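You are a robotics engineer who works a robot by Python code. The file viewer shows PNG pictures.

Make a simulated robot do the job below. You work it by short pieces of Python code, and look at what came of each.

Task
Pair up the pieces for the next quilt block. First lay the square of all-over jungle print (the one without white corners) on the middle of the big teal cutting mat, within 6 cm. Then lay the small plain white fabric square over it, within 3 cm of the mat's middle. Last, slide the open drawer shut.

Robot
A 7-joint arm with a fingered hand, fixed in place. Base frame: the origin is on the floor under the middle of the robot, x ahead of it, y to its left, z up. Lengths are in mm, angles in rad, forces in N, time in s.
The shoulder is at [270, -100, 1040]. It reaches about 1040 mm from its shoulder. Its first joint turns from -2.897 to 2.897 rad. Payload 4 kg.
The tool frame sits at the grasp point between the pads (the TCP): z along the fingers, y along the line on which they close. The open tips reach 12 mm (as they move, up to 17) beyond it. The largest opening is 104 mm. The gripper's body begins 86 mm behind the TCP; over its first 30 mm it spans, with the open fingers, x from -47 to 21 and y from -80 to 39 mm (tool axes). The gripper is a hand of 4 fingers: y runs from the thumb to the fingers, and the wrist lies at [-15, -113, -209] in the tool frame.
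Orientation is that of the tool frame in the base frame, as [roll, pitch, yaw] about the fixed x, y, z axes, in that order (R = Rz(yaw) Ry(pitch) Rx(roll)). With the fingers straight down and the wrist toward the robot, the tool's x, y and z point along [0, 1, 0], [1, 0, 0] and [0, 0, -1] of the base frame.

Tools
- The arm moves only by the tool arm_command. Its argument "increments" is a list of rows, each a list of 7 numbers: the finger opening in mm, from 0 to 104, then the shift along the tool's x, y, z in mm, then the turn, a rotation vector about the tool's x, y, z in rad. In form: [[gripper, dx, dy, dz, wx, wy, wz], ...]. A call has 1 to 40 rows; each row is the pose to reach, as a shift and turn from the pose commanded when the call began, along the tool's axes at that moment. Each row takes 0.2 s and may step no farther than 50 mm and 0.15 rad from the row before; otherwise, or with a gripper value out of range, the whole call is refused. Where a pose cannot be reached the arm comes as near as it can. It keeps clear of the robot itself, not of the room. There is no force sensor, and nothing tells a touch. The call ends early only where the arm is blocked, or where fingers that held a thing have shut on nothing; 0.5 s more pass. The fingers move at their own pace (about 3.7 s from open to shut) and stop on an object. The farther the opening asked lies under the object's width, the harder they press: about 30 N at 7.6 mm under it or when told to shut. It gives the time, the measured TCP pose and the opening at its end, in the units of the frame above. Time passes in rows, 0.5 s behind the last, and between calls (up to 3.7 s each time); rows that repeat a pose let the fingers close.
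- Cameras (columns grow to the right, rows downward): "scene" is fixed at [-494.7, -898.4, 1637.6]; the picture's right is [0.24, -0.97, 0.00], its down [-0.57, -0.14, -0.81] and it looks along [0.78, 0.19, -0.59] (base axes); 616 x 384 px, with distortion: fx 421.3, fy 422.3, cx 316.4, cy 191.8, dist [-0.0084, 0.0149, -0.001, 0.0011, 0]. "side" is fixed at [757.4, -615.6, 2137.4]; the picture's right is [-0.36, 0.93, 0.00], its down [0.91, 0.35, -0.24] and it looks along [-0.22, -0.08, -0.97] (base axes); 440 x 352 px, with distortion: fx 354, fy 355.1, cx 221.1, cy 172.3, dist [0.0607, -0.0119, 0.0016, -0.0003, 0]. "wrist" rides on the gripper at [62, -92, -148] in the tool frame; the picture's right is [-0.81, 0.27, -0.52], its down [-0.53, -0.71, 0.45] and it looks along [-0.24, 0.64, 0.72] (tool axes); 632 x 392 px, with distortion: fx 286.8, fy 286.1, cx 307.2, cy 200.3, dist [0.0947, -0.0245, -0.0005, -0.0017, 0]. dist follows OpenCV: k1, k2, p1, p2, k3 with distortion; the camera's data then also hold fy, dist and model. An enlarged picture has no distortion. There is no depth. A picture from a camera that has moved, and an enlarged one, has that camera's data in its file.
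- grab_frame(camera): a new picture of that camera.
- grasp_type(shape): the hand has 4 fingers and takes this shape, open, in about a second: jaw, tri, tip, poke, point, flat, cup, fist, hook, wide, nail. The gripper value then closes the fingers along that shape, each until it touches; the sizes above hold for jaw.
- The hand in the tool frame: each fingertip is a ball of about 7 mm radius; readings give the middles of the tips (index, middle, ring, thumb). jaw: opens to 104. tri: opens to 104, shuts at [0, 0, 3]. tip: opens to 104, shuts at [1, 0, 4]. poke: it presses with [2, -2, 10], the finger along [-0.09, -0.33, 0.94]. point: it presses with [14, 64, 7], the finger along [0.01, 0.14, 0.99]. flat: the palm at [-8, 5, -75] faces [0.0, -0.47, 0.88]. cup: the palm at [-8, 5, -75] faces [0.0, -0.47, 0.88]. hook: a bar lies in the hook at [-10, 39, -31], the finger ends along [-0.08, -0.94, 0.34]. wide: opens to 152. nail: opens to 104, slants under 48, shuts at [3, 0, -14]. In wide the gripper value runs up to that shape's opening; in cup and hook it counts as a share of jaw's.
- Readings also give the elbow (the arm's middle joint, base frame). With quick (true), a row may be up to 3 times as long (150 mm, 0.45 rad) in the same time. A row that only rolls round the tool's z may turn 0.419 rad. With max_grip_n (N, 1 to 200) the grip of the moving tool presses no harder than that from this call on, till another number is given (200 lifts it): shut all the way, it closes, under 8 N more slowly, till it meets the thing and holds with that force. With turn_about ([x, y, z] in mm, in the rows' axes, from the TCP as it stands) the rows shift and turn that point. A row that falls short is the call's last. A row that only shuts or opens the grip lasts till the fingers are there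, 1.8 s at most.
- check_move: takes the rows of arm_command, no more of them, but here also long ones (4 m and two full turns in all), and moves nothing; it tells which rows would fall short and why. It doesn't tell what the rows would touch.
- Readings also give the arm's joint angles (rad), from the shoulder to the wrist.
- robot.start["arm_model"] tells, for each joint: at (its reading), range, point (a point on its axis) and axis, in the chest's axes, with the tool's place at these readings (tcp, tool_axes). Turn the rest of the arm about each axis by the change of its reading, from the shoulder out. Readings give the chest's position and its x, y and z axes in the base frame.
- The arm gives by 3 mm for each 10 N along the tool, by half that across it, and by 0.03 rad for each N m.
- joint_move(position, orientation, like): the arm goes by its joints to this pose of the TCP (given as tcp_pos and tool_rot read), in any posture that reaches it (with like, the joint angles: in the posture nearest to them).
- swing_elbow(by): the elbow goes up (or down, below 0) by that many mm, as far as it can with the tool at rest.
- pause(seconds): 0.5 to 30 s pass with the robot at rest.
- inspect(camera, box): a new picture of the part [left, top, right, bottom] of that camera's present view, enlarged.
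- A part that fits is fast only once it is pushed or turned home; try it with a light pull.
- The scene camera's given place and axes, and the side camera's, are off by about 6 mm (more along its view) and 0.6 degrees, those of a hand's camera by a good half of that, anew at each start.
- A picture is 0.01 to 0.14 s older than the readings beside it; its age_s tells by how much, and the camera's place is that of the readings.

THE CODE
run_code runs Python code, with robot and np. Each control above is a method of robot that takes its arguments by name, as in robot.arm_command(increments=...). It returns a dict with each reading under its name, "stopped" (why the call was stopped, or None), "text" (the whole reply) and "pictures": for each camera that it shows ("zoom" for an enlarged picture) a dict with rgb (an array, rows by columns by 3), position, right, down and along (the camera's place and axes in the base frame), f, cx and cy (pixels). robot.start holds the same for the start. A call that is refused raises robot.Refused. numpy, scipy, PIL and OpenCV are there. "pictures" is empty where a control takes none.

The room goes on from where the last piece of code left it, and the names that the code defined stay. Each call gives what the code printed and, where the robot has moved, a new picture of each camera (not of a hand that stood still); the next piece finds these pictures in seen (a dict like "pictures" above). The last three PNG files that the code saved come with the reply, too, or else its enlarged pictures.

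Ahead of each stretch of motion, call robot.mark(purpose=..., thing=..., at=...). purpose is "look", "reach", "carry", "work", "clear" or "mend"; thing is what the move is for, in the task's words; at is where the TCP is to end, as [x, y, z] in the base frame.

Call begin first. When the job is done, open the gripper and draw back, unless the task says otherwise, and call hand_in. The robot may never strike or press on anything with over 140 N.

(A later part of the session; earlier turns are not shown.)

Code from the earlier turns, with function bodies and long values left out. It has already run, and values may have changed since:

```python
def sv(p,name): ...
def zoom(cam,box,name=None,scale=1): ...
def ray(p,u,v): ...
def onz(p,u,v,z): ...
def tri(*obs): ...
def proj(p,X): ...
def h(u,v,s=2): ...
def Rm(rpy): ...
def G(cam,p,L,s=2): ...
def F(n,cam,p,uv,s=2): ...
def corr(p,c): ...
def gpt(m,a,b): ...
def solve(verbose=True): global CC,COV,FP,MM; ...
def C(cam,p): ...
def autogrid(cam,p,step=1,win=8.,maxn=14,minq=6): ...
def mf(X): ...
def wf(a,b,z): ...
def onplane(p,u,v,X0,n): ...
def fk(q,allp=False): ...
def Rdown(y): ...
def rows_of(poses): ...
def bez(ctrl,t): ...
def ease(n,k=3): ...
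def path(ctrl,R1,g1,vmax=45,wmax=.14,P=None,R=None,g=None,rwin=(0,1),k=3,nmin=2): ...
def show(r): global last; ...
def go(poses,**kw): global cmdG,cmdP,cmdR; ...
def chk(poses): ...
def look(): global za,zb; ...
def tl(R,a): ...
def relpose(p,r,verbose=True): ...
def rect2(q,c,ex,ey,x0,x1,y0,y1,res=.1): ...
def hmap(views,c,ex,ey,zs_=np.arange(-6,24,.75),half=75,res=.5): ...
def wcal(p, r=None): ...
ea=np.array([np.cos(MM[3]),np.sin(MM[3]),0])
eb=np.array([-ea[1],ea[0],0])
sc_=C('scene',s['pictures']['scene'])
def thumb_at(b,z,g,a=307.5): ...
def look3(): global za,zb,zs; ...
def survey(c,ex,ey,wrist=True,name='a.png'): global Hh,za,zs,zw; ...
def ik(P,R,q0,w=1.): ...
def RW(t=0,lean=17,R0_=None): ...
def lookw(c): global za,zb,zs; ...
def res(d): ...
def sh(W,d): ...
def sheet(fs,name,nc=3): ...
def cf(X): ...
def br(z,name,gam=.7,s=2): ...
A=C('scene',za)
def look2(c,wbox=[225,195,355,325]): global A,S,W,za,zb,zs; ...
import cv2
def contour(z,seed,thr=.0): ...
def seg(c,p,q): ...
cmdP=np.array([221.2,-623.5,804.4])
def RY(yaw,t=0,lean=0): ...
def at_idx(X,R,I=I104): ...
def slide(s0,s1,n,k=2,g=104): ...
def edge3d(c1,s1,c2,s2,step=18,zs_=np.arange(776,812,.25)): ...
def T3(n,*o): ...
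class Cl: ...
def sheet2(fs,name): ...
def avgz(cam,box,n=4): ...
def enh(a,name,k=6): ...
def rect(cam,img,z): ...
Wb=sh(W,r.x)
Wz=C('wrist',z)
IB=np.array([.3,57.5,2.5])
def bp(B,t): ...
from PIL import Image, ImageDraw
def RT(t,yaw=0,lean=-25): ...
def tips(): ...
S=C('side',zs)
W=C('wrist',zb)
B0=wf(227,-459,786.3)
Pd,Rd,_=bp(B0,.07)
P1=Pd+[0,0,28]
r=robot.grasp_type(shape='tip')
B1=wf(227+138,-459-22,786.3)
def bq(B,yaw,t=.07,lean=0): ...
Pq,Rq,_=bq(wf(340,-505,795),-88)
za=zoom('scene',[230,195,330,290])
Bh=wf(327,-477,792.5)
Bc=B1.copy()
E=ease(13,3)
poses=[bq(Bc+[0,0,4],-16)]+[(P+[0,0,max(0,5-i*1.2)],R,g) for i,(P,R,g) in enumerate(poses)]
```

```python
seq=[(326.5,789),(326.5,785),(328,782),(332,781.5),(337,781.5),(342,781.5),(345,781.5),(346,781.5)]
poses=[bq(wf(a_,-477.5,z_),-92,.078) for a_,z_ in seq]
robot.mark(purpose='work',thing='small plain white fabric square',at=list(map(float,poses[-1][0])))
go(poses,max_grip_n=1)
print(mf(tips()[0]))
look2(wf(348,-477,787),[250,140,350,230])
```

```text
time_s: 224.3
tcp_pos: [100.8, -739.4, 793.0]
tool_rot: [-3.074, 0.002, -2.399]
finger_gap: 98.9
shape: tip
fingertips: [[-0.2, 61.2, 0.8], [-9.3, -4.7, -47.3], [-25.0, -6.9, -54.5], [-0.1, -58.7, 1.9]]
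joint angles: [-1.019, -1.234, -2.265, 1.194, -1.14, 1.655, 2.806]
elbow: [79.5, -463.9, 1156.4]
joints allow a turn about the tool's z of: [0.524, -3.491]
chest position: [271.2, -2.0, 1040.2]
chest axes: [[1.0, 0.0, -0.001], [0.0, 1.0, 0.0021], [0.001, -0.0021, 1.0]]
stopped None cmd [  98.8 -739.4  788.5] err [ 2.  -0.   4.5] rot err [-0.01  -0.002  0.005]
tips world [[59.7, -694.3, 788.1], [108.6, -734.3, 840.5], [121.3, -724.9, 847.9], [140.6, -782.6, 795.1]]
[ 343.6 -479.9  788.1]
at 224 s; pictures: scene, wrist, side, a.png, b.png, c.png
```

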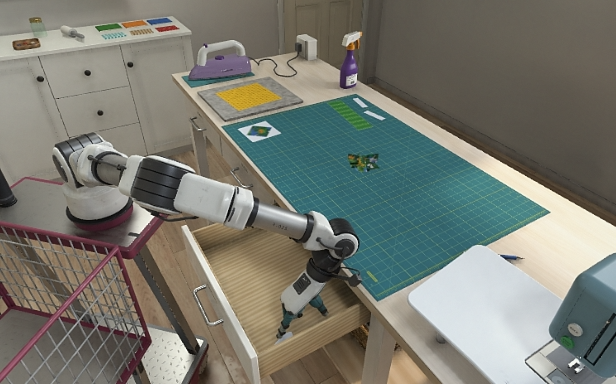

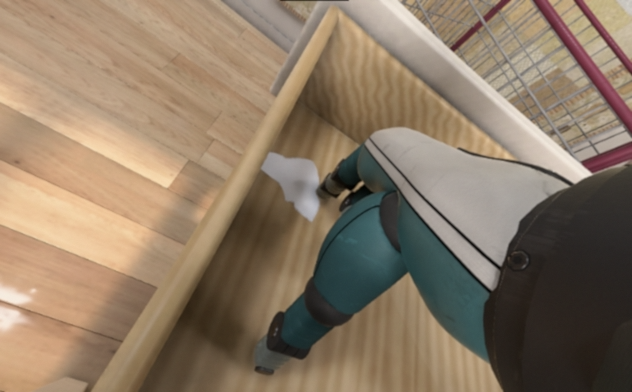

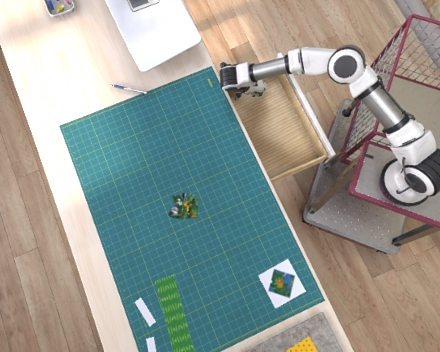

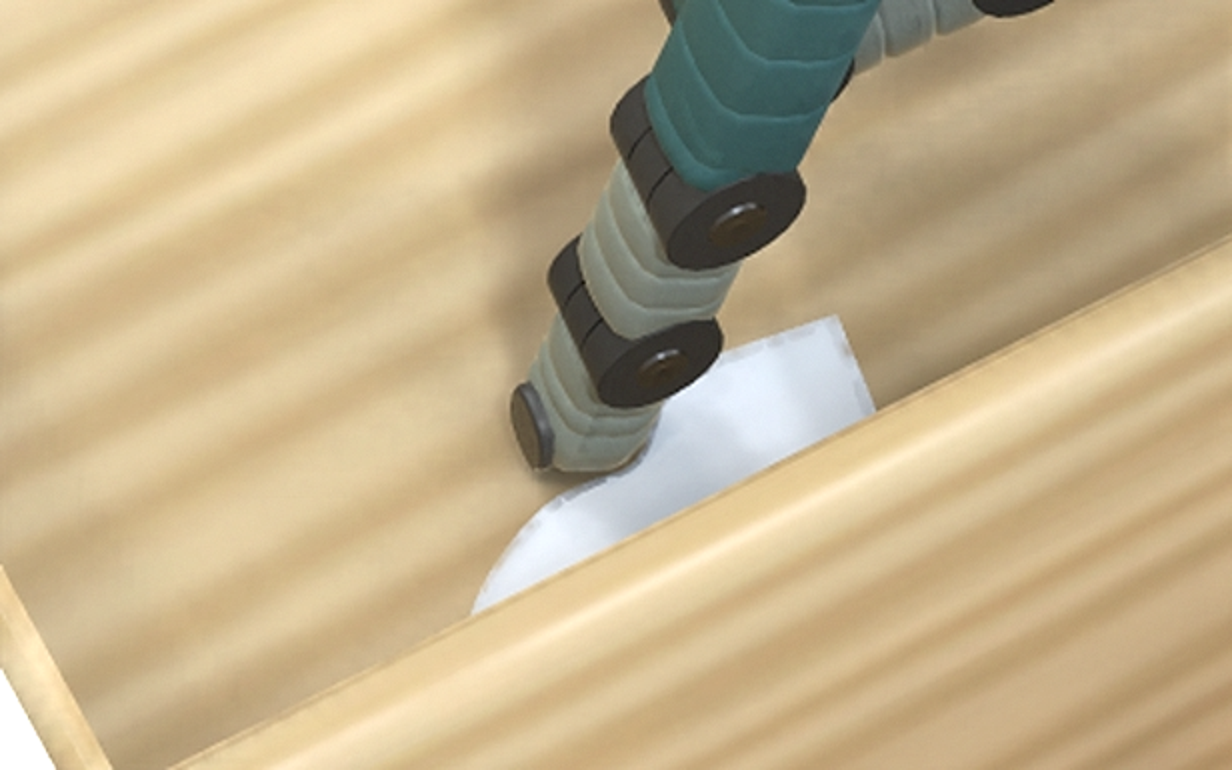

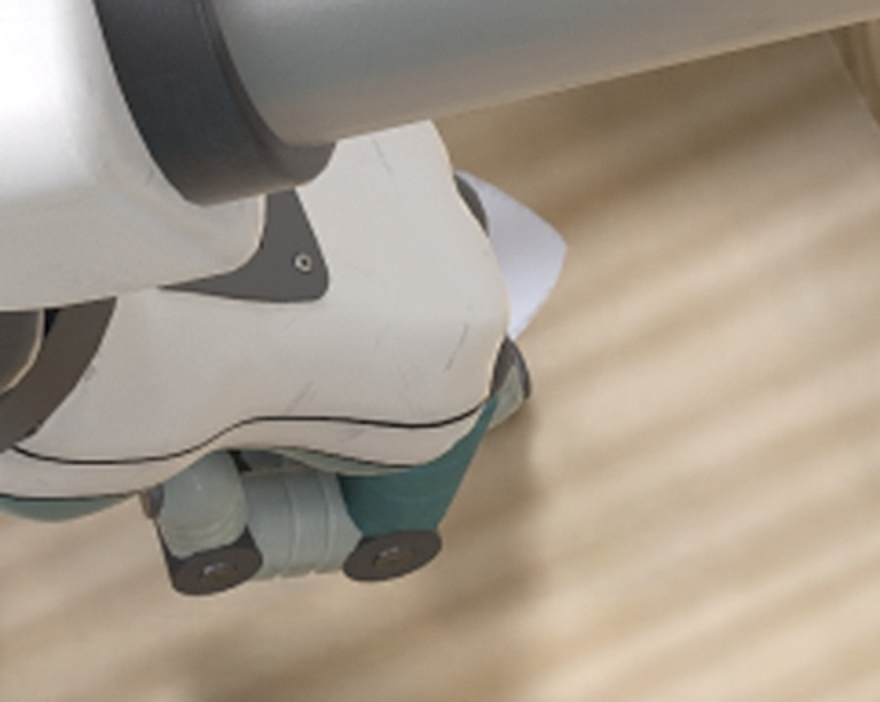

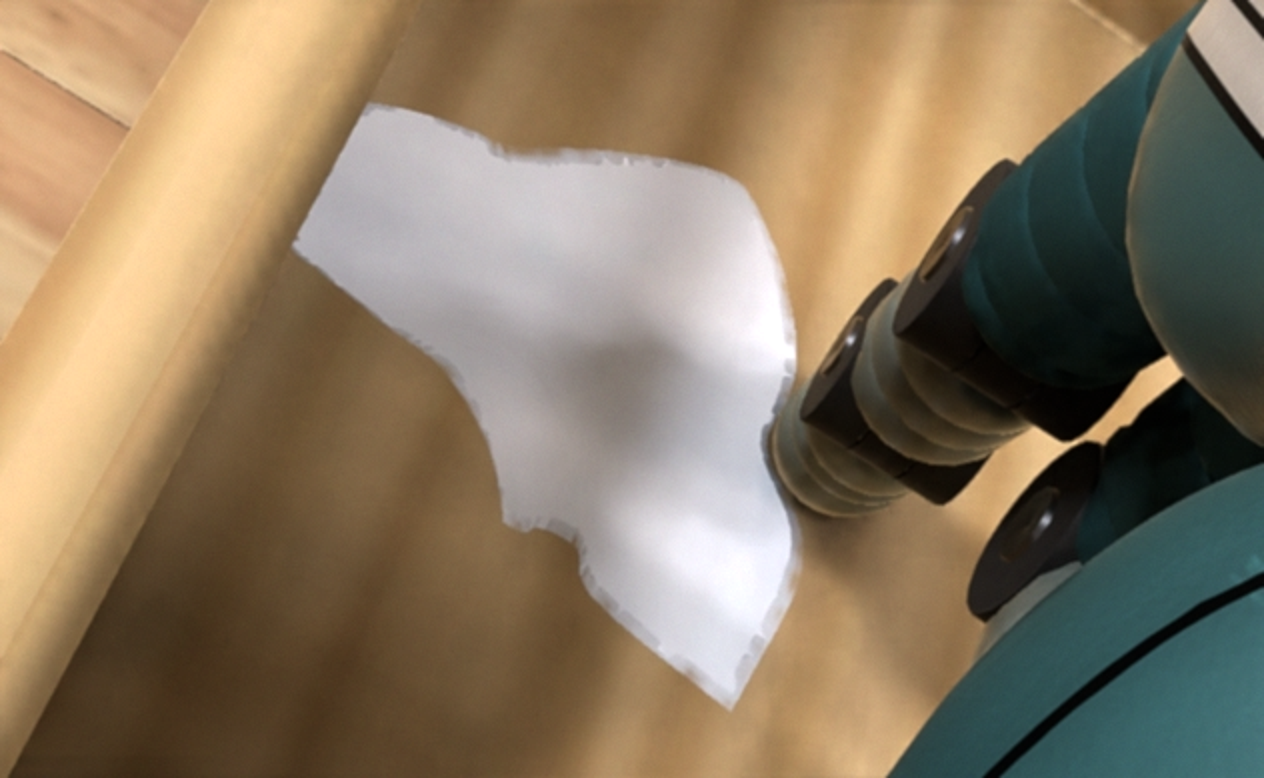

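```python
pts={}
for n,p in dict(left=(730,710),spike=(505,521),far3=(294,246),notchL=(503,153),bot=(742,183),notch=(762,445),edge1=(400,40),edge2=(170,460)).items():
    pts[n]=mf(onz(W,*h(*p),782.1));print('W',n,pts[n].round(1))
print('A left',mf(onz(A,*h(836,315),782.1)),'A notch',mf(onz(A,*h(640,458),782.1)),'S bot',mf(onz(S,*h(567,247),782.1)))
old=dict(left=(338.2,-450),spike=(362.2,-458.8),far3=(385.6,-476.4),bot=(345.1,-505.1))
X=np.array([old[k] for k in old]);Y=np.array([pts[k][:2] for k in old])
Xc,Yc=X-X.mean(0),Y-Y.mean(0);an=np.arctan2((Xc[:,0]*Yc[:,1]-Xc[:,1]*Yc[:,0]).sum(),(Xc*Yc).sum());R2=np.array([[np.cos(an),-np.sin(an)],[np.sin(an),np.cos(an)]])
print(np.degrees(an),(Xc@R2.T-Yc).round(1))
for q in [(389,-483),(389.5,-486),(387,-491.3),(338,-476.8)]: print(q,(np.array(q)-X.mean(0))@R2.T+Y.mean(0))
u,v=proj(sc_,wf(347,-478,786))[0]
z_,a_=avgz('scene',[u-11,v-7,u+11,v+7],5);br(dict(rgb=a_),'a.png',.8)
Az=C('scene',z_);im=Image.open('a.png');d=ImageDraw.Draw(im)
p=(proj(Az,tips()[0])[0]+.5)*2-.5;q=(proj(Az,tips()[0]+np.array(z_['right'])*7)[0]+.5)*2-.5;rr_=np.linalg.norm(p-q)
d.ellipse([p[0]-rr_,p[1]-rr_,p[0]+rr_,p[1]+rr_],outline=(255,0,0));im.save('a.png')
```

```text
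W left [ 344.7 -450.1  782.1]
W spike [ 369.5 -455.   782.1]
W far3 [ 395.8 -468.2  782.1]
W notchL [ 383.2 -489.9  782.1]
W bot [ 361.  -503.3  782.1]
W notch [ 350.  -477.   782.1]
W edge1 [ 396.1 -494.7  782.1]
W edge2 [ 396.4 -443.6  782.1]
A left [ 345.8 -452.   782.1] A notch [ 350.8 -478.3  782.1] S bot [ 361.5 -505.   782.1]
9.889952929437166 [[-0.1 -0.2]
 [ 0.2  0.2]
 [ 0.   0.1]
 [-0.2 -0.1]]
(389, -483) [ 400.302 -474.057]
(389.5, -486) [ 401.309 -476.927]
(387, -491.3) [ 399.757 -482.577]
(338, -476.8) [ 348.995 -476.709]
at 224 s; pictures: a.png
```

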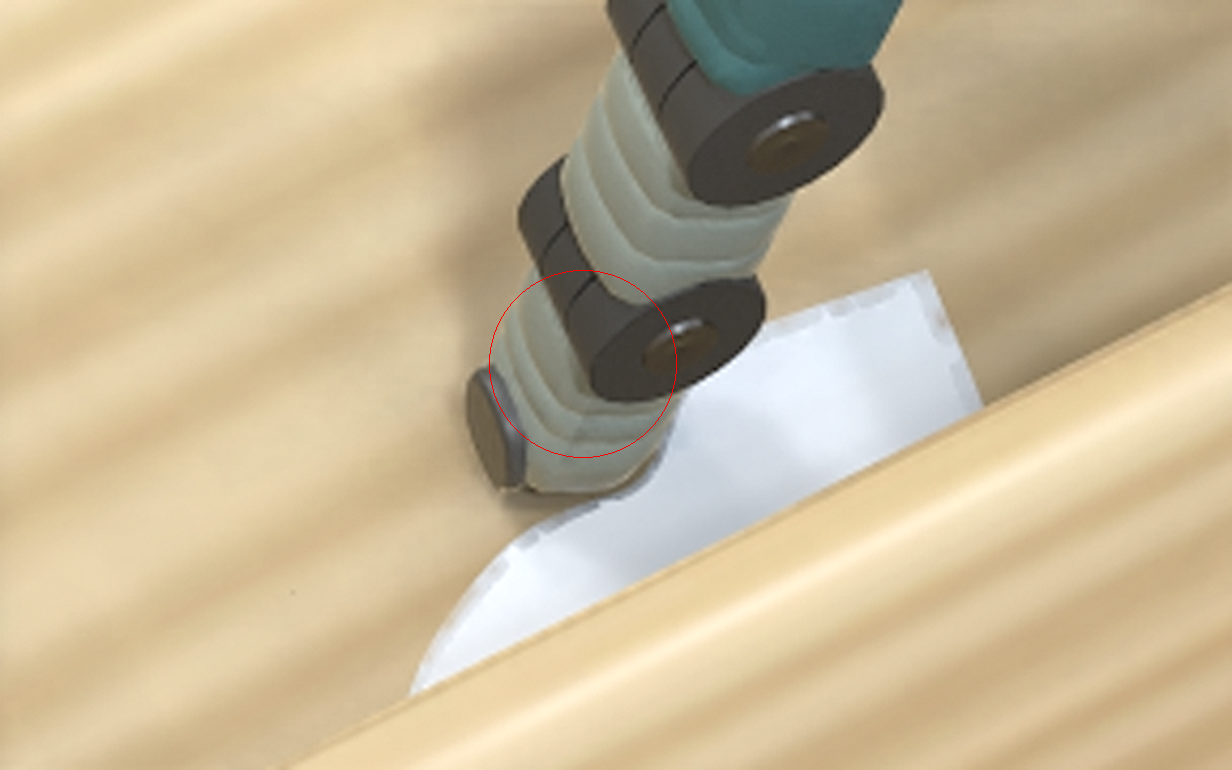

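```python
seq=[(348,781.3,0),(349.3,781.3,-2),(349.8,781.5,-6),(350.1,783.5,-10),(350.3,787,-13),(350.6,790,-15),(351.2,792.5,-16)]
poses=[bq(wf(a_,-477,z_),-92,.078,l) for a_,z_,l in seq]
chk(poses)
robot.mark(purpose='work',thing='small plain white fabric square',at=list(map(float,poses[-1][0])))
go(poses,max_grip_n=1)
print(mf(tips()[0]))
look2(wf(352,-477,790),[250,140,350,230])
```

```text
7 every row is in reach
fingertips at the last pose, as now bent (base frame): [[55.0, -700.0, 793.0], [112.0, -729.0, 843.0], [127.0, -719.0, 847.0], [136.0, -787.0, 803.0]]
time_s: 226.3
tcp_pos: [97.0, -744.3, 800.3]
tool_rot: [-3.055, -0.27, -2.411]
finger_gap: 98.8
shape: tip
fingertips: [[-0.7, 57.7, 2.7], [-9.3, -4.7, -47.3], [-25.0, -6.9, -54.5], [0.1, -60.1, 2.2]]
joint angles: [-1.147, -1.056, -2.559, 1.384, -1.093, 1.374, 3.018]
elbow: [130.7, -460.7, 1221.2]
joints allow a turn about the tool's z of: [0.0, -3.665]
chest position: [270.0, -2.7, 1040.1]
chest axes: [[1.0, 0.0, -0.001], [0.0, 1.0, 0.0026], [0.001, -0.0026, 1.0]]
stopped None cmd [  96.  -743.   799.3] err [ 1.  -1.3  1. ] rot err [ 0.007 -0.009 -0.005]
tips world [[57.8, -702.6, 792.7], [113.5, -730.3, 843.6], [127.3, -720.1, 846.5], [137.6, -788.6, 803.2]]
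[ 350.8 -475.4  792.7]
at 226 s; pictures: scene, wrist, side, a.png, b.png, c.png
```

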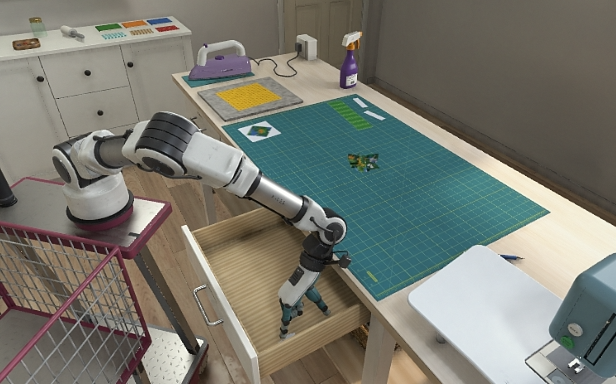

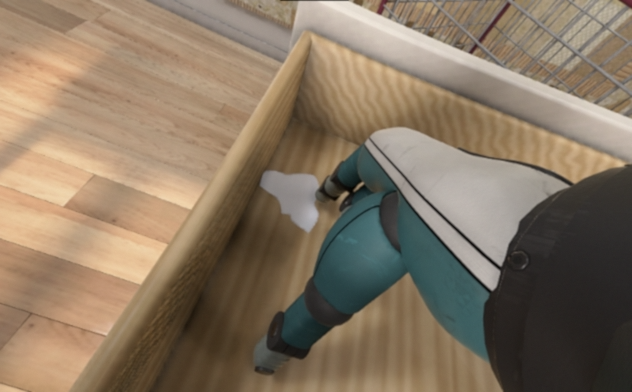

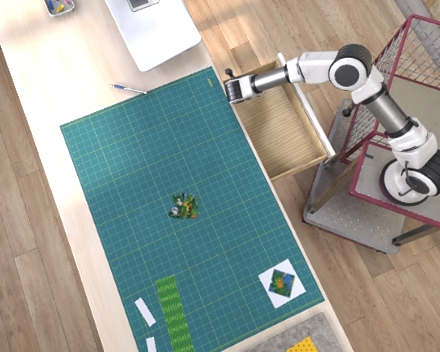

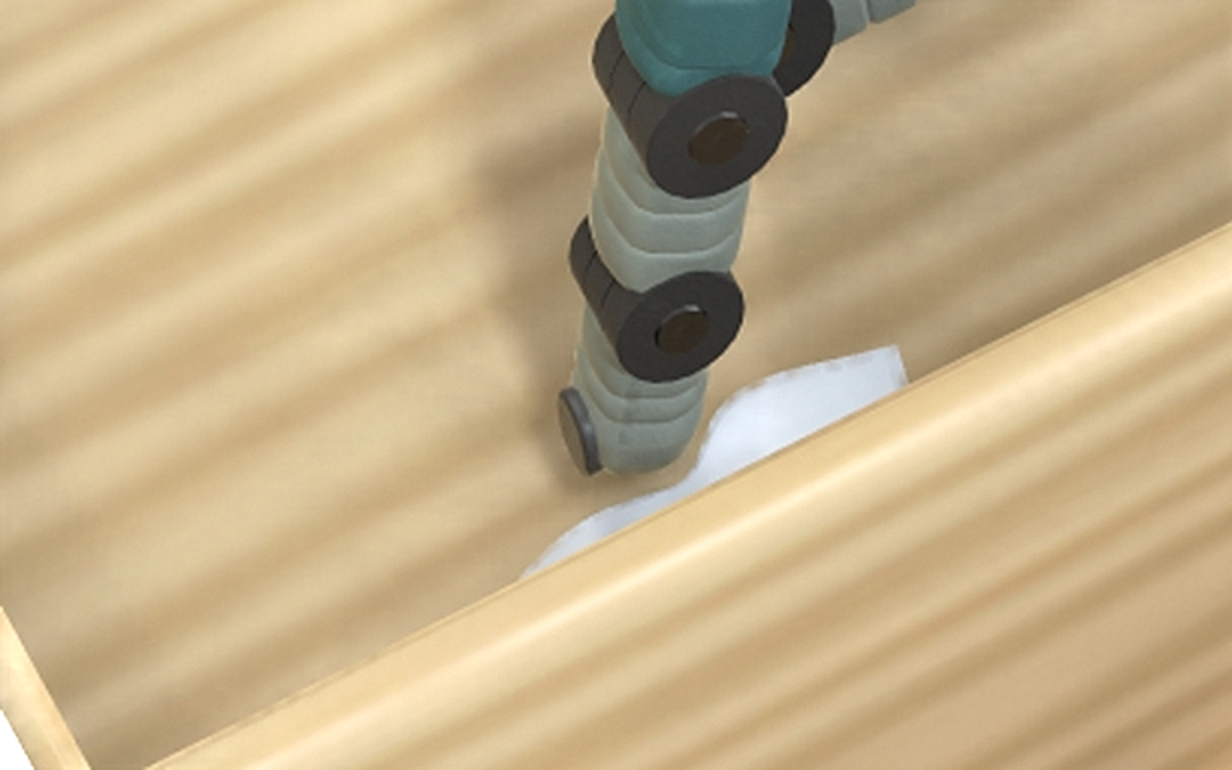

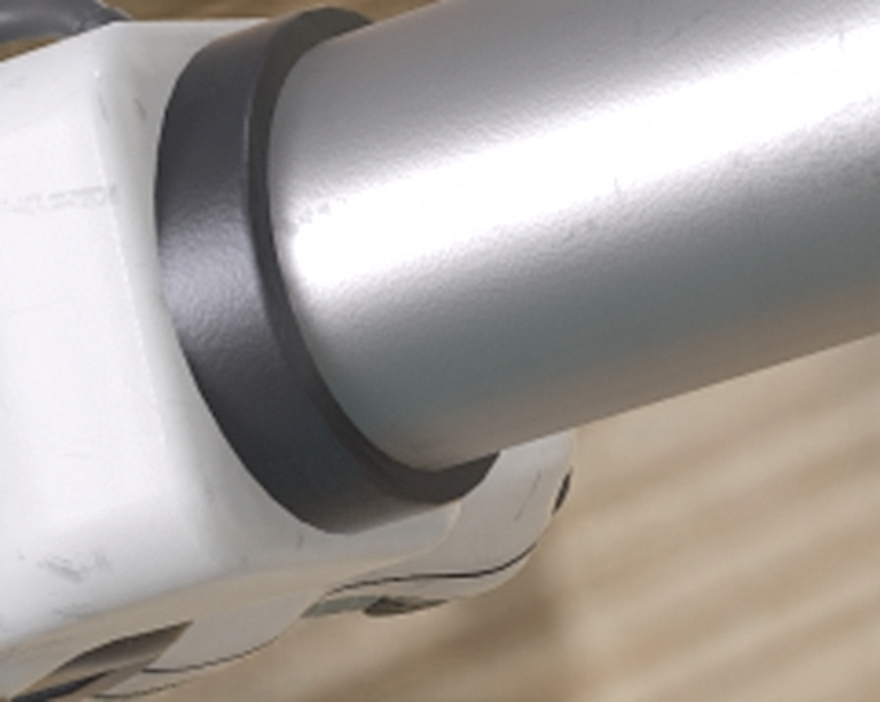

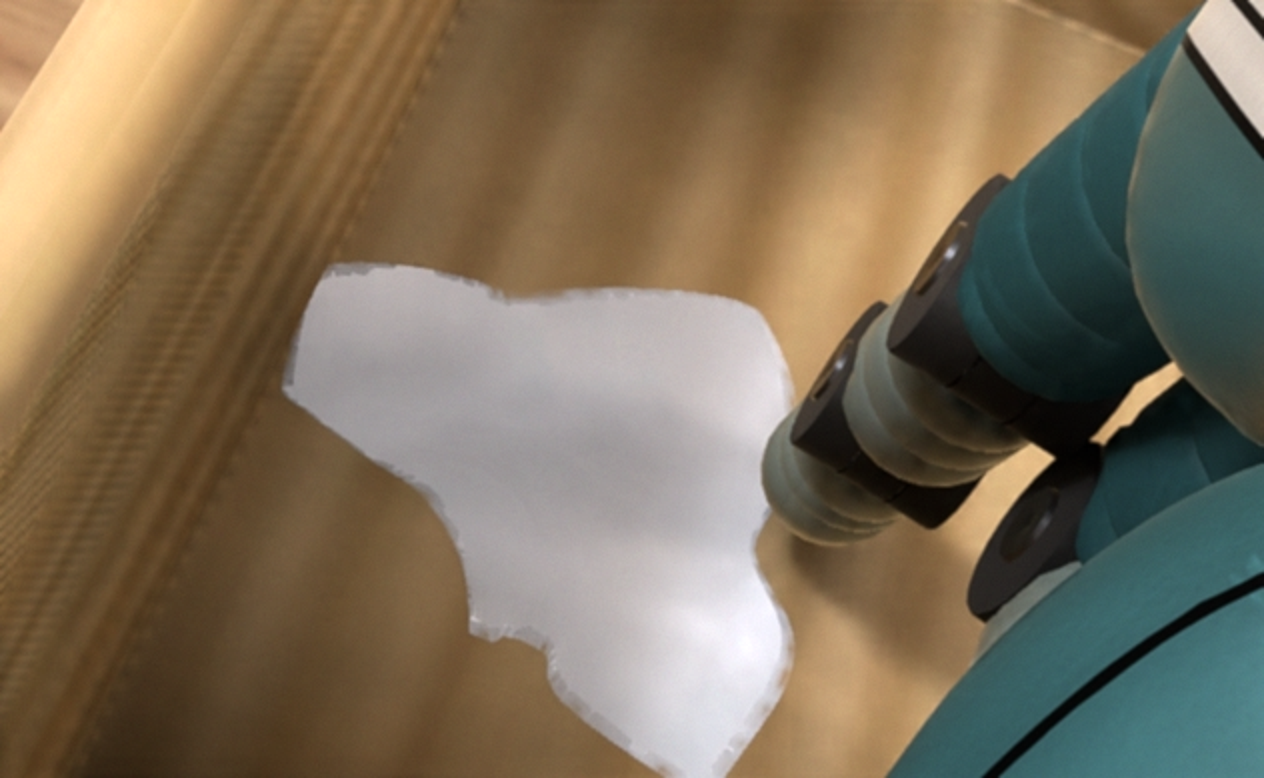

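```python
pts2={}
for n,p in dict(spike=(471,632),far3=(284,390),far1=(327,266),notchL=(503,298),bot=(755,308),notch=(755,548),w1=(455,15),w2=(140,620)).items():
    pts2[n]=mf(onz(W,*h(*p),782.1));print('W',n,pts2[n].round(1),(pts2[n]-pts[n]).round(1) if n in pts else '')
print('A left',mf(onz(A,*h(897,346),782.1)),'A notch',mf(onz(A,*h(690,478),782.1)))
T3('notch',(A,690,478),(W,755,548))
# rectified top view
def rectW(cam,img,c,size=90,px=10):
    g=np.arange(size*px)/px-size/2
    aa,bb=np.meshgrid(c[0]+g,c[1]+g)
    X=wf(0,0,782.1)+aa.reshape(-1,1)*np.r_[ea[:2],0]+bb.reshape(-1,1)*np.r_[eb[:2],0]
    uv=proj(cam,X).reshape(len(g),len(g),2).astype(np.float32)
    return cv2.remap(np.asarray(img).astype(np.float32),uv[...,0],uv[...,1],cv2.INTER_CUBIC)
z2_,a2=avgz('wrist',[240,155,350,240],4);W3=C('wrist',z2_)
o=rectW(W3,a2,(375,-478));o=(255*np.clip(o/np.percentile(o,99.5),0,1)).astype(np.uint8)
for k in range(50,900,100): cv2.line(o,(k,0),(k,899),(255,0,0),1);cv2.line(o,(0,k),(899,k),(255,0,0),1)
Image.fromarray(o).save('a.png')
```

```text
W spike [ 378.  -453.   782.1] [8.5 2.  0. ]
W far3 [ 402.3 -469.7  782.1] [ 6.5 -1.5  0. ]
W far1 [ 403.9 -484.9  782.1] 
W notchL [ 387.4 -489.3  782.1] [4.2 0.6 0. ]
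W bot [ 364.  -500.2  782.1] [3.  3.1 0. ]
W notch [ 356.4 -472.9  782.1] [6.4 4.1 0. ]
W w1 [ 403.8 -521.7  782.1] 
W w2 [ 404.6 -442.   782.1] 
A left [ 353.8 -446.2  782.1] A notch [ 356.8 -472.8  782.1]
notch [ 356.6 -472.9  782. ] [0.2, 0.2]
at 226 s; pictures: a.png
```

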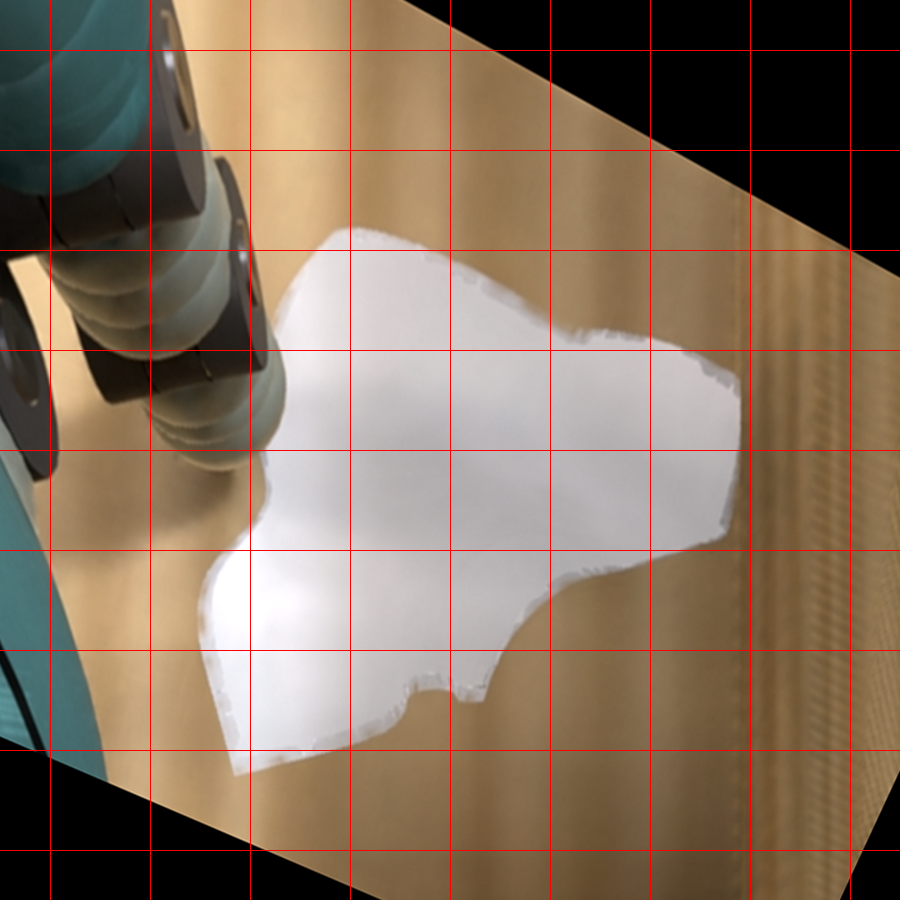

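```python
br(Wz,'a.png',.6);br(Wb,'b.png',.7)
u,v=proj(sc_,tips()[0])[0]
z_,a_=avgz('scene',[u-8,v-5,u+8,v+6],5);br(dict(rgb=a_),'c.png',.7)
```

```text
at 226 s; pictures: a.png, b.png, c.png
```

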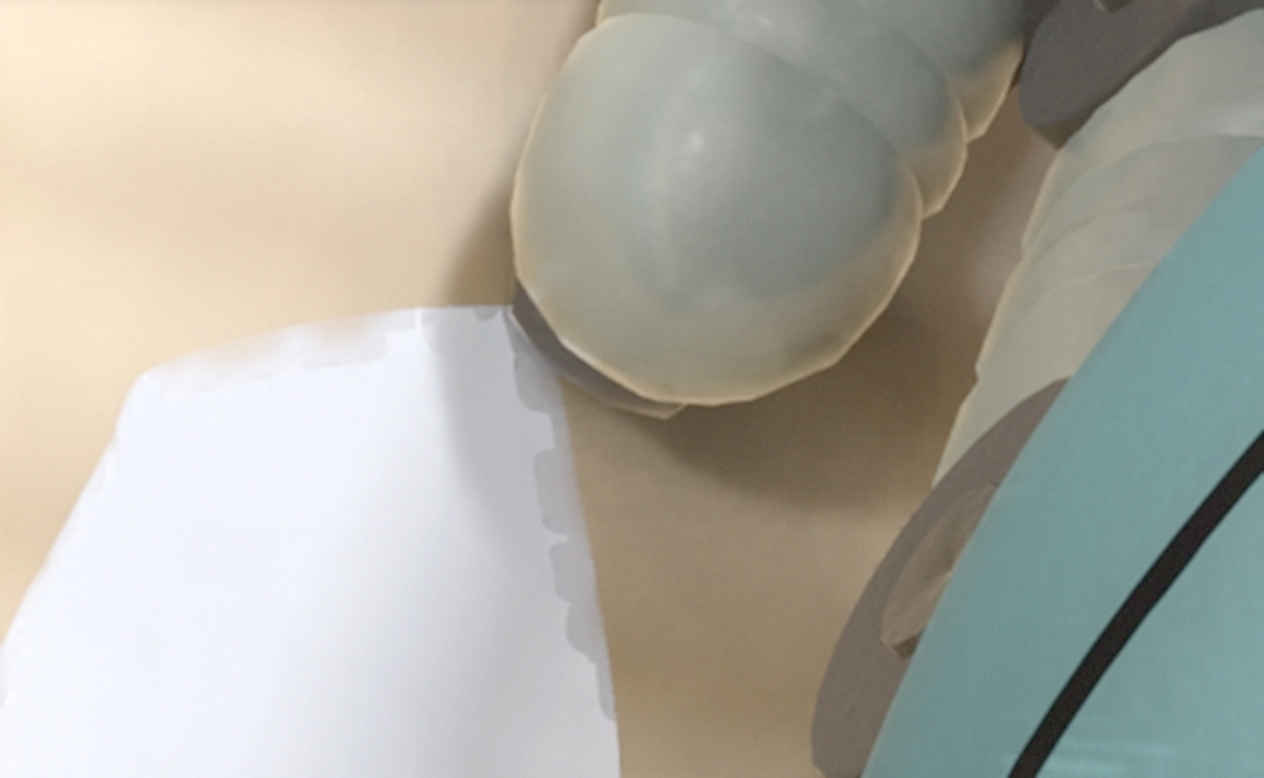

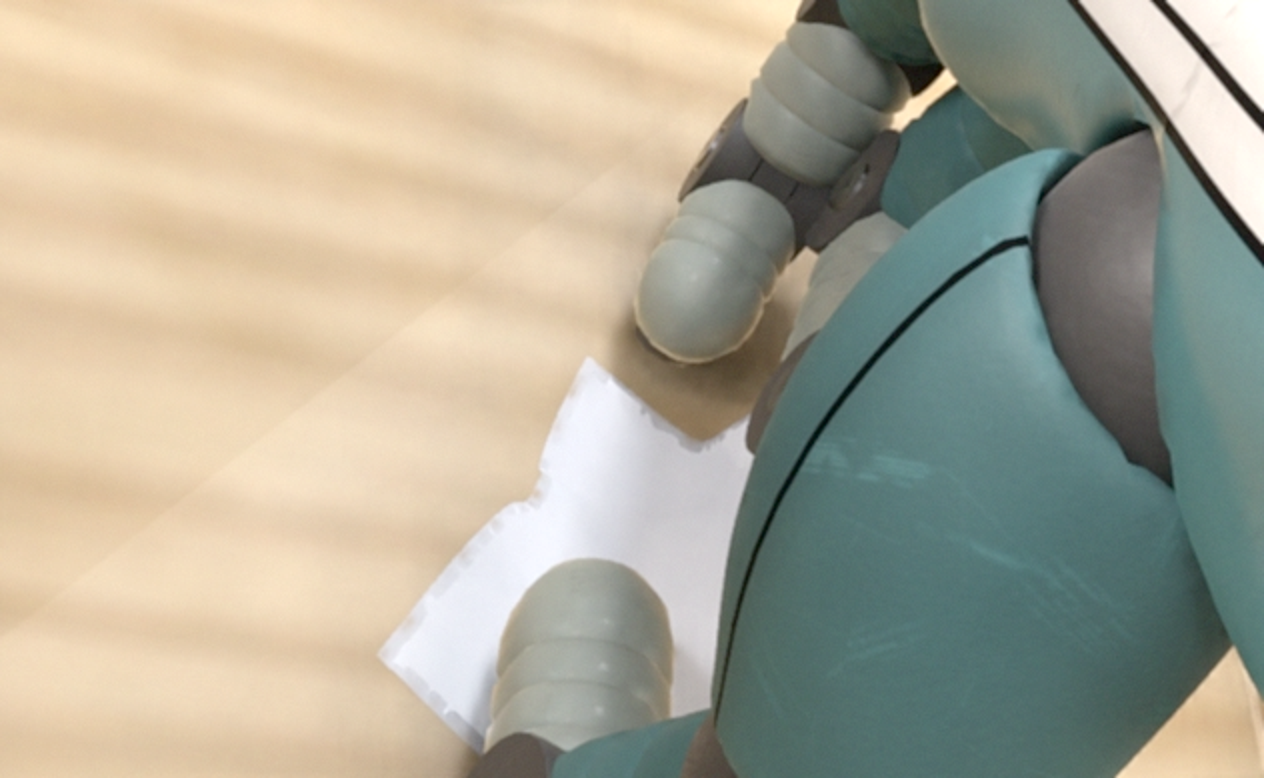

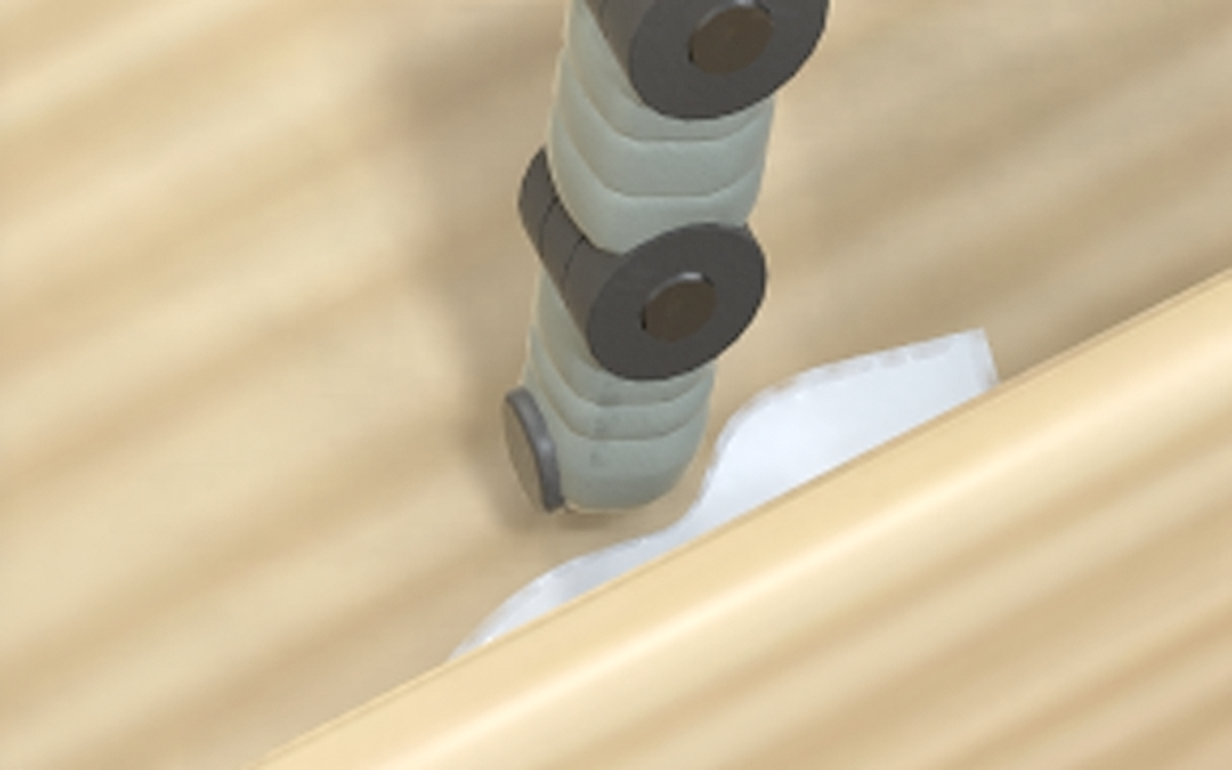

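```python
Bc=wf(351.2,-477,792.5);Bh=wf(370,-476,791)
poses=[]
for e in ease(7,2):
    B=bez([Bc,Bc+[0,0,8],Bh+[0,0,10],Bh],e)
    poses.append(bq(B,-92+30*e,.078+.007*e,-16*(1-e)))
poses+=[bq(wf(370,-476,z_),-62,t_) for z_,t_ in ((786,.09),(781,.097),(777,.102),(774,.106))]
chk(poses)
robot.mark(purpose='work',thing='small plain white fabric square',at=list(map(float,poses[-1][0])))
go(poses,max_grip_n=1)
print([mf(x) for x in tips()])
look2(wf(372,-477,790),[270,140,370,230])
```

```text
11 every row is in reach
fingertips at the last pose, as now bent (base frame): [[44.0, -716.0, 775.0], [100.0, -724.0, 831.0], [107.0, -709.0, 839.0], [156.0, -750.0, 788.0]]
time_s: 229.0
tcp_pos: [97.8, -732.6, 793.2]
tool_rot: [-3.075, -0.008, -1.868]
finger_gap: 104.1
shape: tip
fingertips: [[-1.9, 61.7, 0.6], [-9.3, -4.7, -47.3], [-25.0, -6.9, -54.5], [0.1, -60.1, 2.2]]
joint angles: [-0.97, -1.121, -2.307, 1.464, -1.337, 1.419, 2.508]
elbow: [71.0, -439.5, 1201.7]
joints allow a turn about the tool's z of: [1.047, -2.094]
chest position: [271.8, -0.3, 1039.6]
chest axes: [[1.0, 0.0001, -0.0011], [-0.0001, 1.0, 0.0013], [0.0011, -0.0013, 1.0]]
stopped None cmd [  98.2 -732.2  782.6] err [-0.4 -0.4 10.6] rot err [-0.039  0.008 -0.003]
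tips world [[39.5, -712.8, 788.5], [102.1, -723.8, 840.6], [108.4, -709.2, 847.8], [155.3, -750.3, 795.0]]
[array([ 371. , -481. ,  788.5]), array([ 334.4, -429.1,  840.6]), array([ 319.7, -435. ,  847.8]), array([ 315.3, -372.9,  795. ])]
at 229 s; pictures: scene, wrist, side, a.png, b.png, c.png
```

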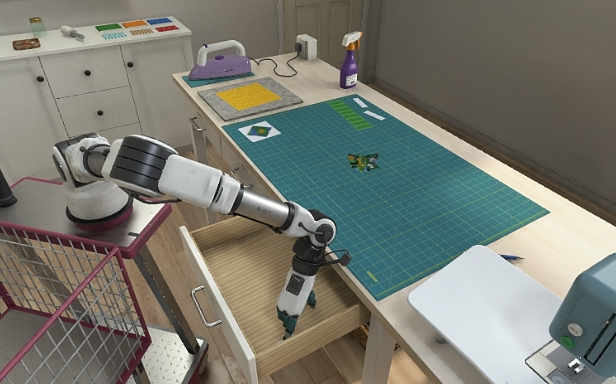

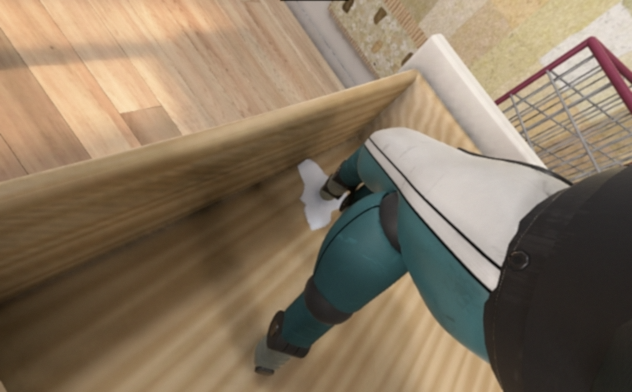

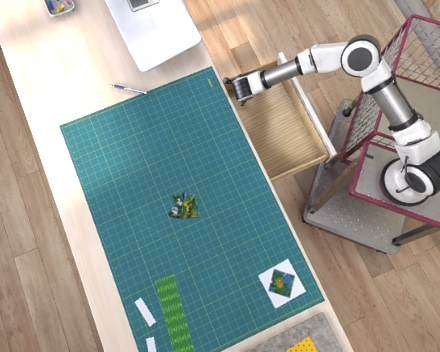

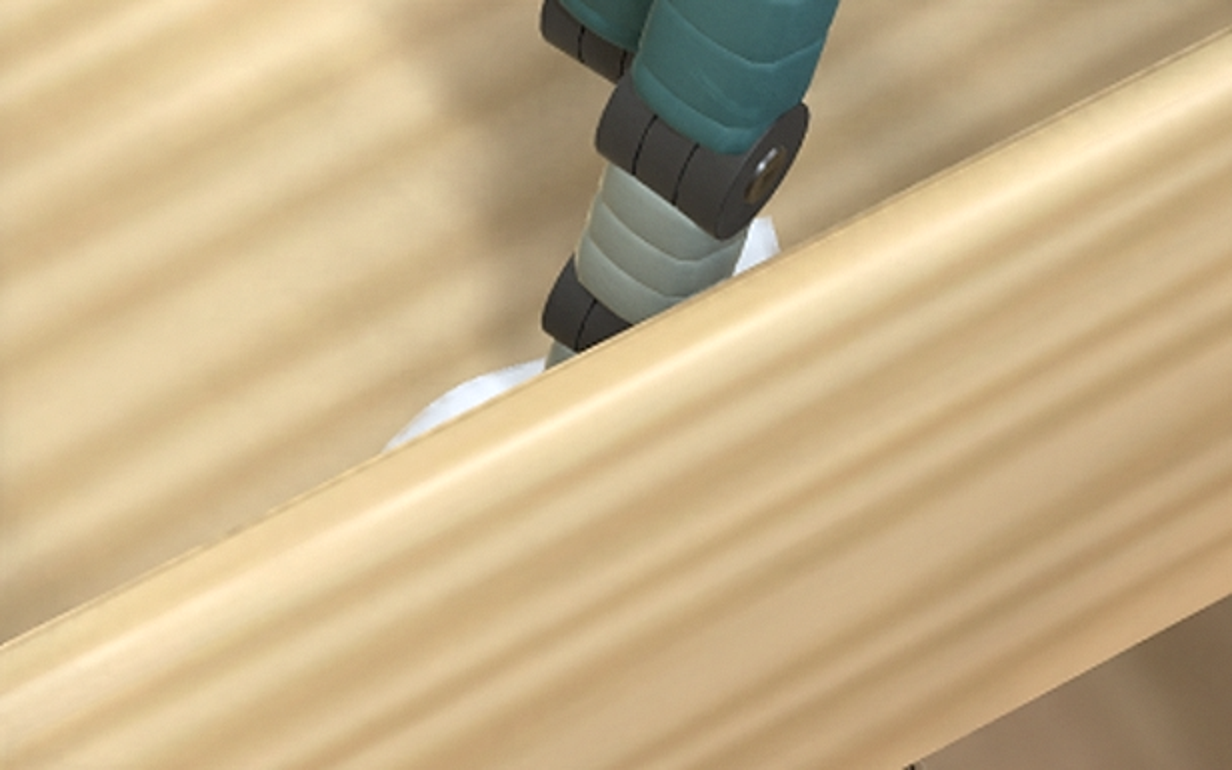

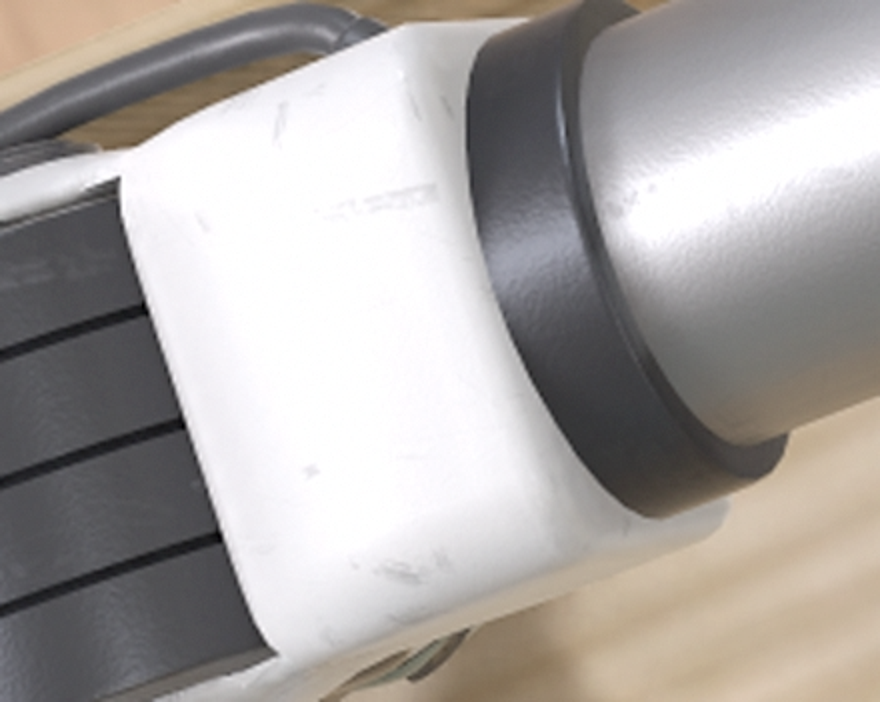

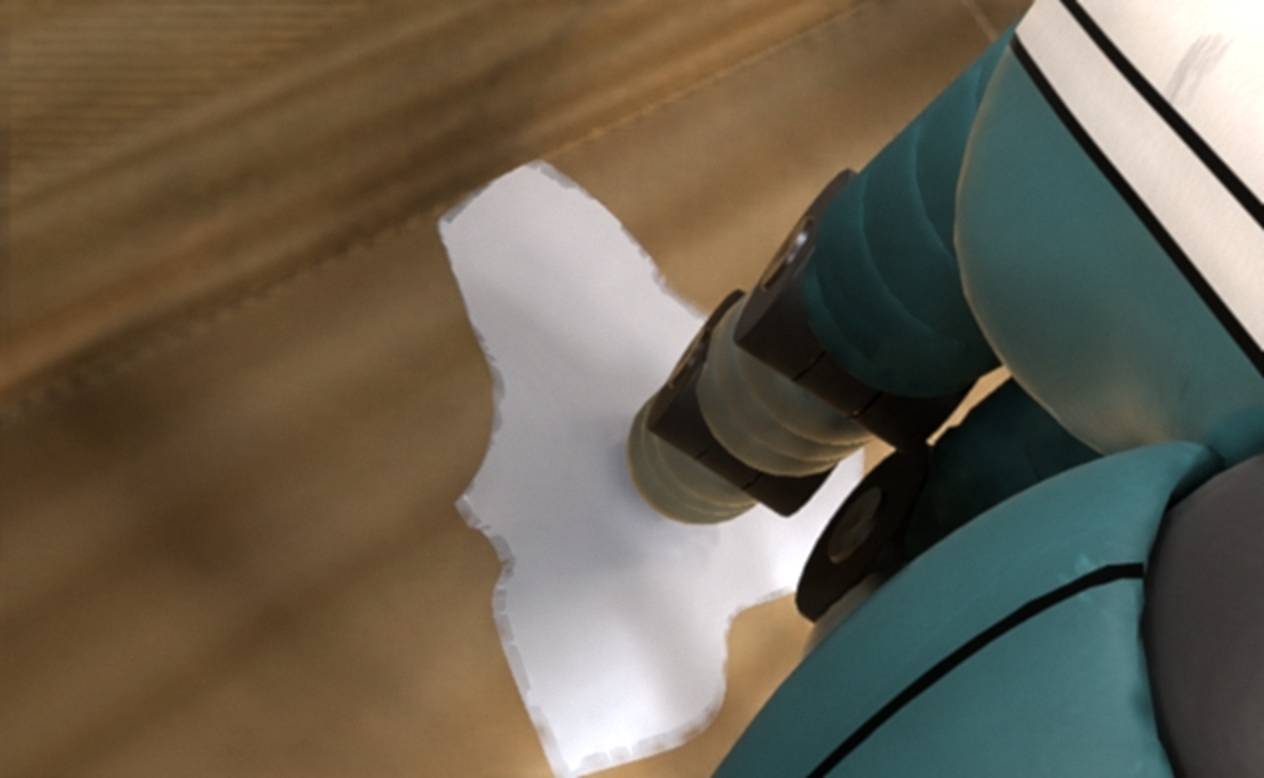

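```python
poses=[bq(wf(385,-475,774),-62,.108)]
robot.mark(purpose='work',thing='small plain white fabric square',at=list(map(float,poses[-1][0])))
go(poses,max_grip_n=1)
print([mf(x) for x in tips()])
zb=zoom('wrist',[270,145,370,235]);br(zb,'c.png',1.0);W=C('wrist',zb)
```

```text
time_s: 229.7
tcp_pos: [86.7, -741.7, 792.3]
tool_rot: [-3.074, -0.004, -1.873]
finger_gap: 97.3
shape: tip
fingertips: [[-3.1, 60.4, 1.4], [-9.3, -4.7, -47.3], [-25.0, -6.9, -54.5], [-0.9, -59.3, 2.8]]
joint angles: [-0.974, -1.138, -2.314, 1.41, -1.335, 1.428, 2.471]
elbow: [68.9, -441.5, 1194.4]
joints allow a turn about the tool's z of: [1.047, -1.92]
chest position: [271.8, -0.1, 1039.6]
chest axes: [[1.0, 0.0, -0.001], [0.0, 1.0, 0.0012], [0.001, -0.0012, 1.0]]
stopped None cmd [  88.3 -743.5  782.7] err [-1.6  1.8  9.6] rot err [-0.04   0.004  0.002]
tips world [[30.2, -720.9, 786.8], [91.0, -733.1, 839.8], [97.3, -718.6, 847.0], [143.6, -758.5, 793.5]]
[array([ 383.3, -481.9,  786.8]), array([ 348.8, -430.4,  839.8]), array([ 334.1, -436.2,  847. ]), array([ 329.4, -375.2,  793.5])]
at 230 s; pictures: scene, wrist, side, c.png
```

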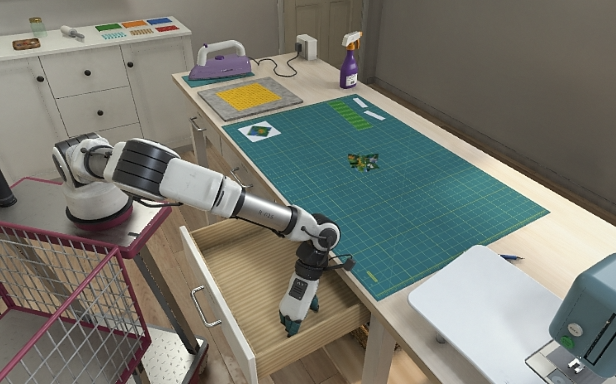

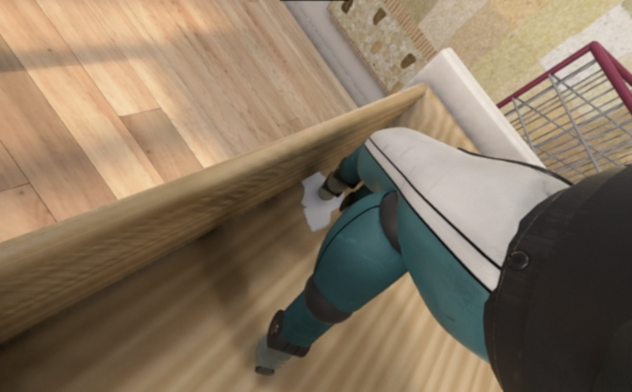

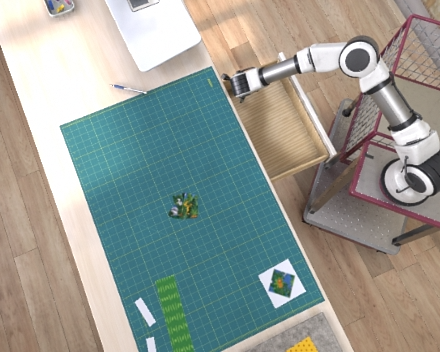

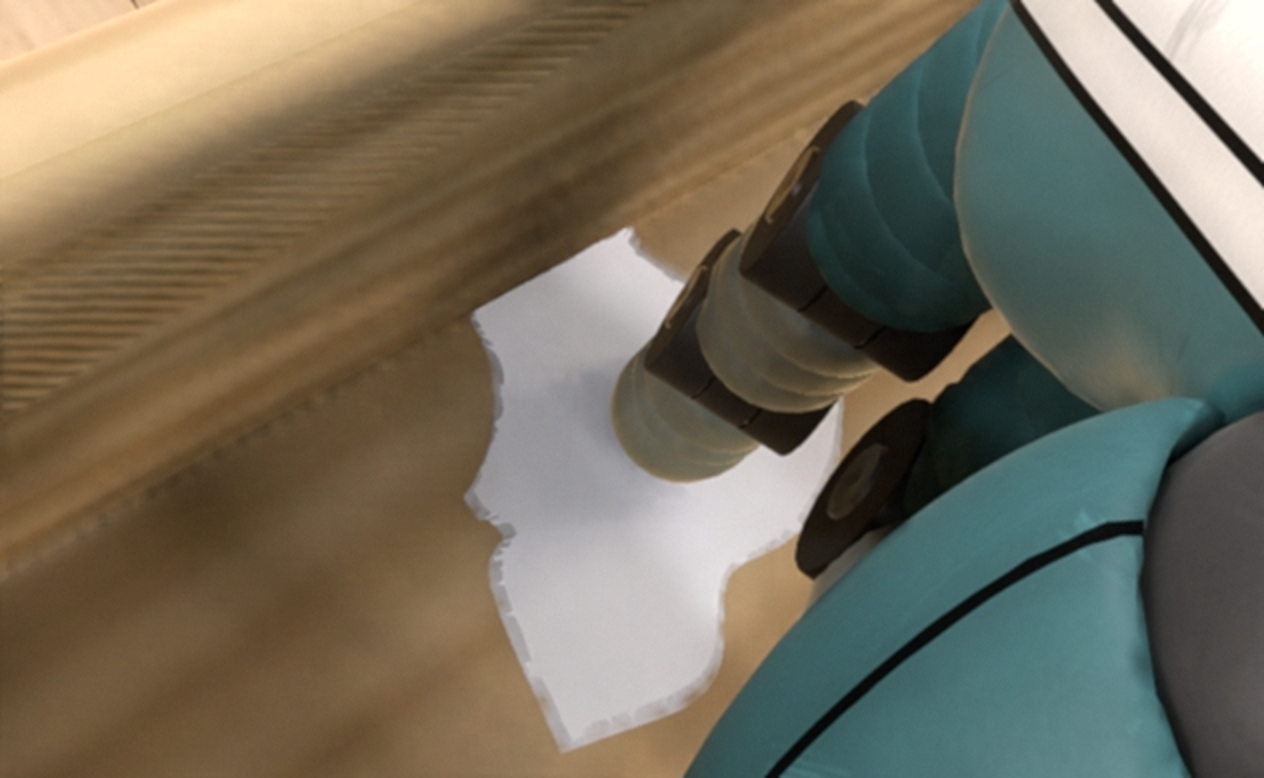

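```python
poses=[bq(wf(383.5,-476,783),-62,.095),bq(wf(382,-477,792),-62,.09)]
Bc=wf(382,-477,792);Bh=wf(353,-482,793)
for e in ease(10,2):
    B=bez([Bc,Bc+[0,0,14],Bh+[0,0,12],Bh],e)
    poses.append(bq(B,-62+62*e,.09+.10*e))
chk(poses)
robot.mark(purpose='reach',thing='small plain white fabric square',at=list(map(float,poses[-1][0])))
go(poses,max_grip_n=1)
print([mf(x) for x in tips()])
look2(wf(368,-478,790),[290,135,390,225])
```

```text
12 every row is in reach
fingertips at the last pose, as now bent (base frame): [[49.0, -701.0, 794.0], [81.0, -657.0, 854.0], [71.0, -645.0, 862.0], [132.0, -619.0, 816.0]]
time_s: 232.9
tcp_pos: [92.4, -660.9, 807.5]
tool_rot: [-2.952, -0.004, -0.787]
finger_gap: 100.1
shape: tip
fingertips: [[-0.4, 53.6, 4.3], [-9.3, -4.7, -47.3], [-25.0, -6.9, -54.5], [-0.9, -59.3, 2.8]]
joint angles: [-0.559, -1.005, -2.112, 1.955, -1.714, 0.929, 1.775]
elbow: [-26.0, -324.9, 1251.0]
joints allow a turn about the tool's z of: [2.094, -4.014]
chest position: [270.7, -1.6, 1038.7]
chest axes: [[1.0, 0.0001, -0.0008], [-0.0001, 1.0, 0.0021], [0.0008, -0.0021, 1.0]]
stopped None cmd [  91.1 -659.7  806.3] err [ 1.3 -1.2  1.2] rot err [-0.     0.004 -0.002]
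tips world [[55.5, -697.2, 793.2], [82.7, -657.2, 854.8], [72.1, -645.5, 862.2], [133.4, -618.8, 815.9]]
[array([ 348.7, -480.8,  793.2]), array([ 301.2, -490.1,  854.8]), array([ 300.4, -505.8,  862.2]), array([ 238.1, -481.6,  815.9])]
at 233 s; pictures: scene, wrist, side, a.png, b.png, c.png
```

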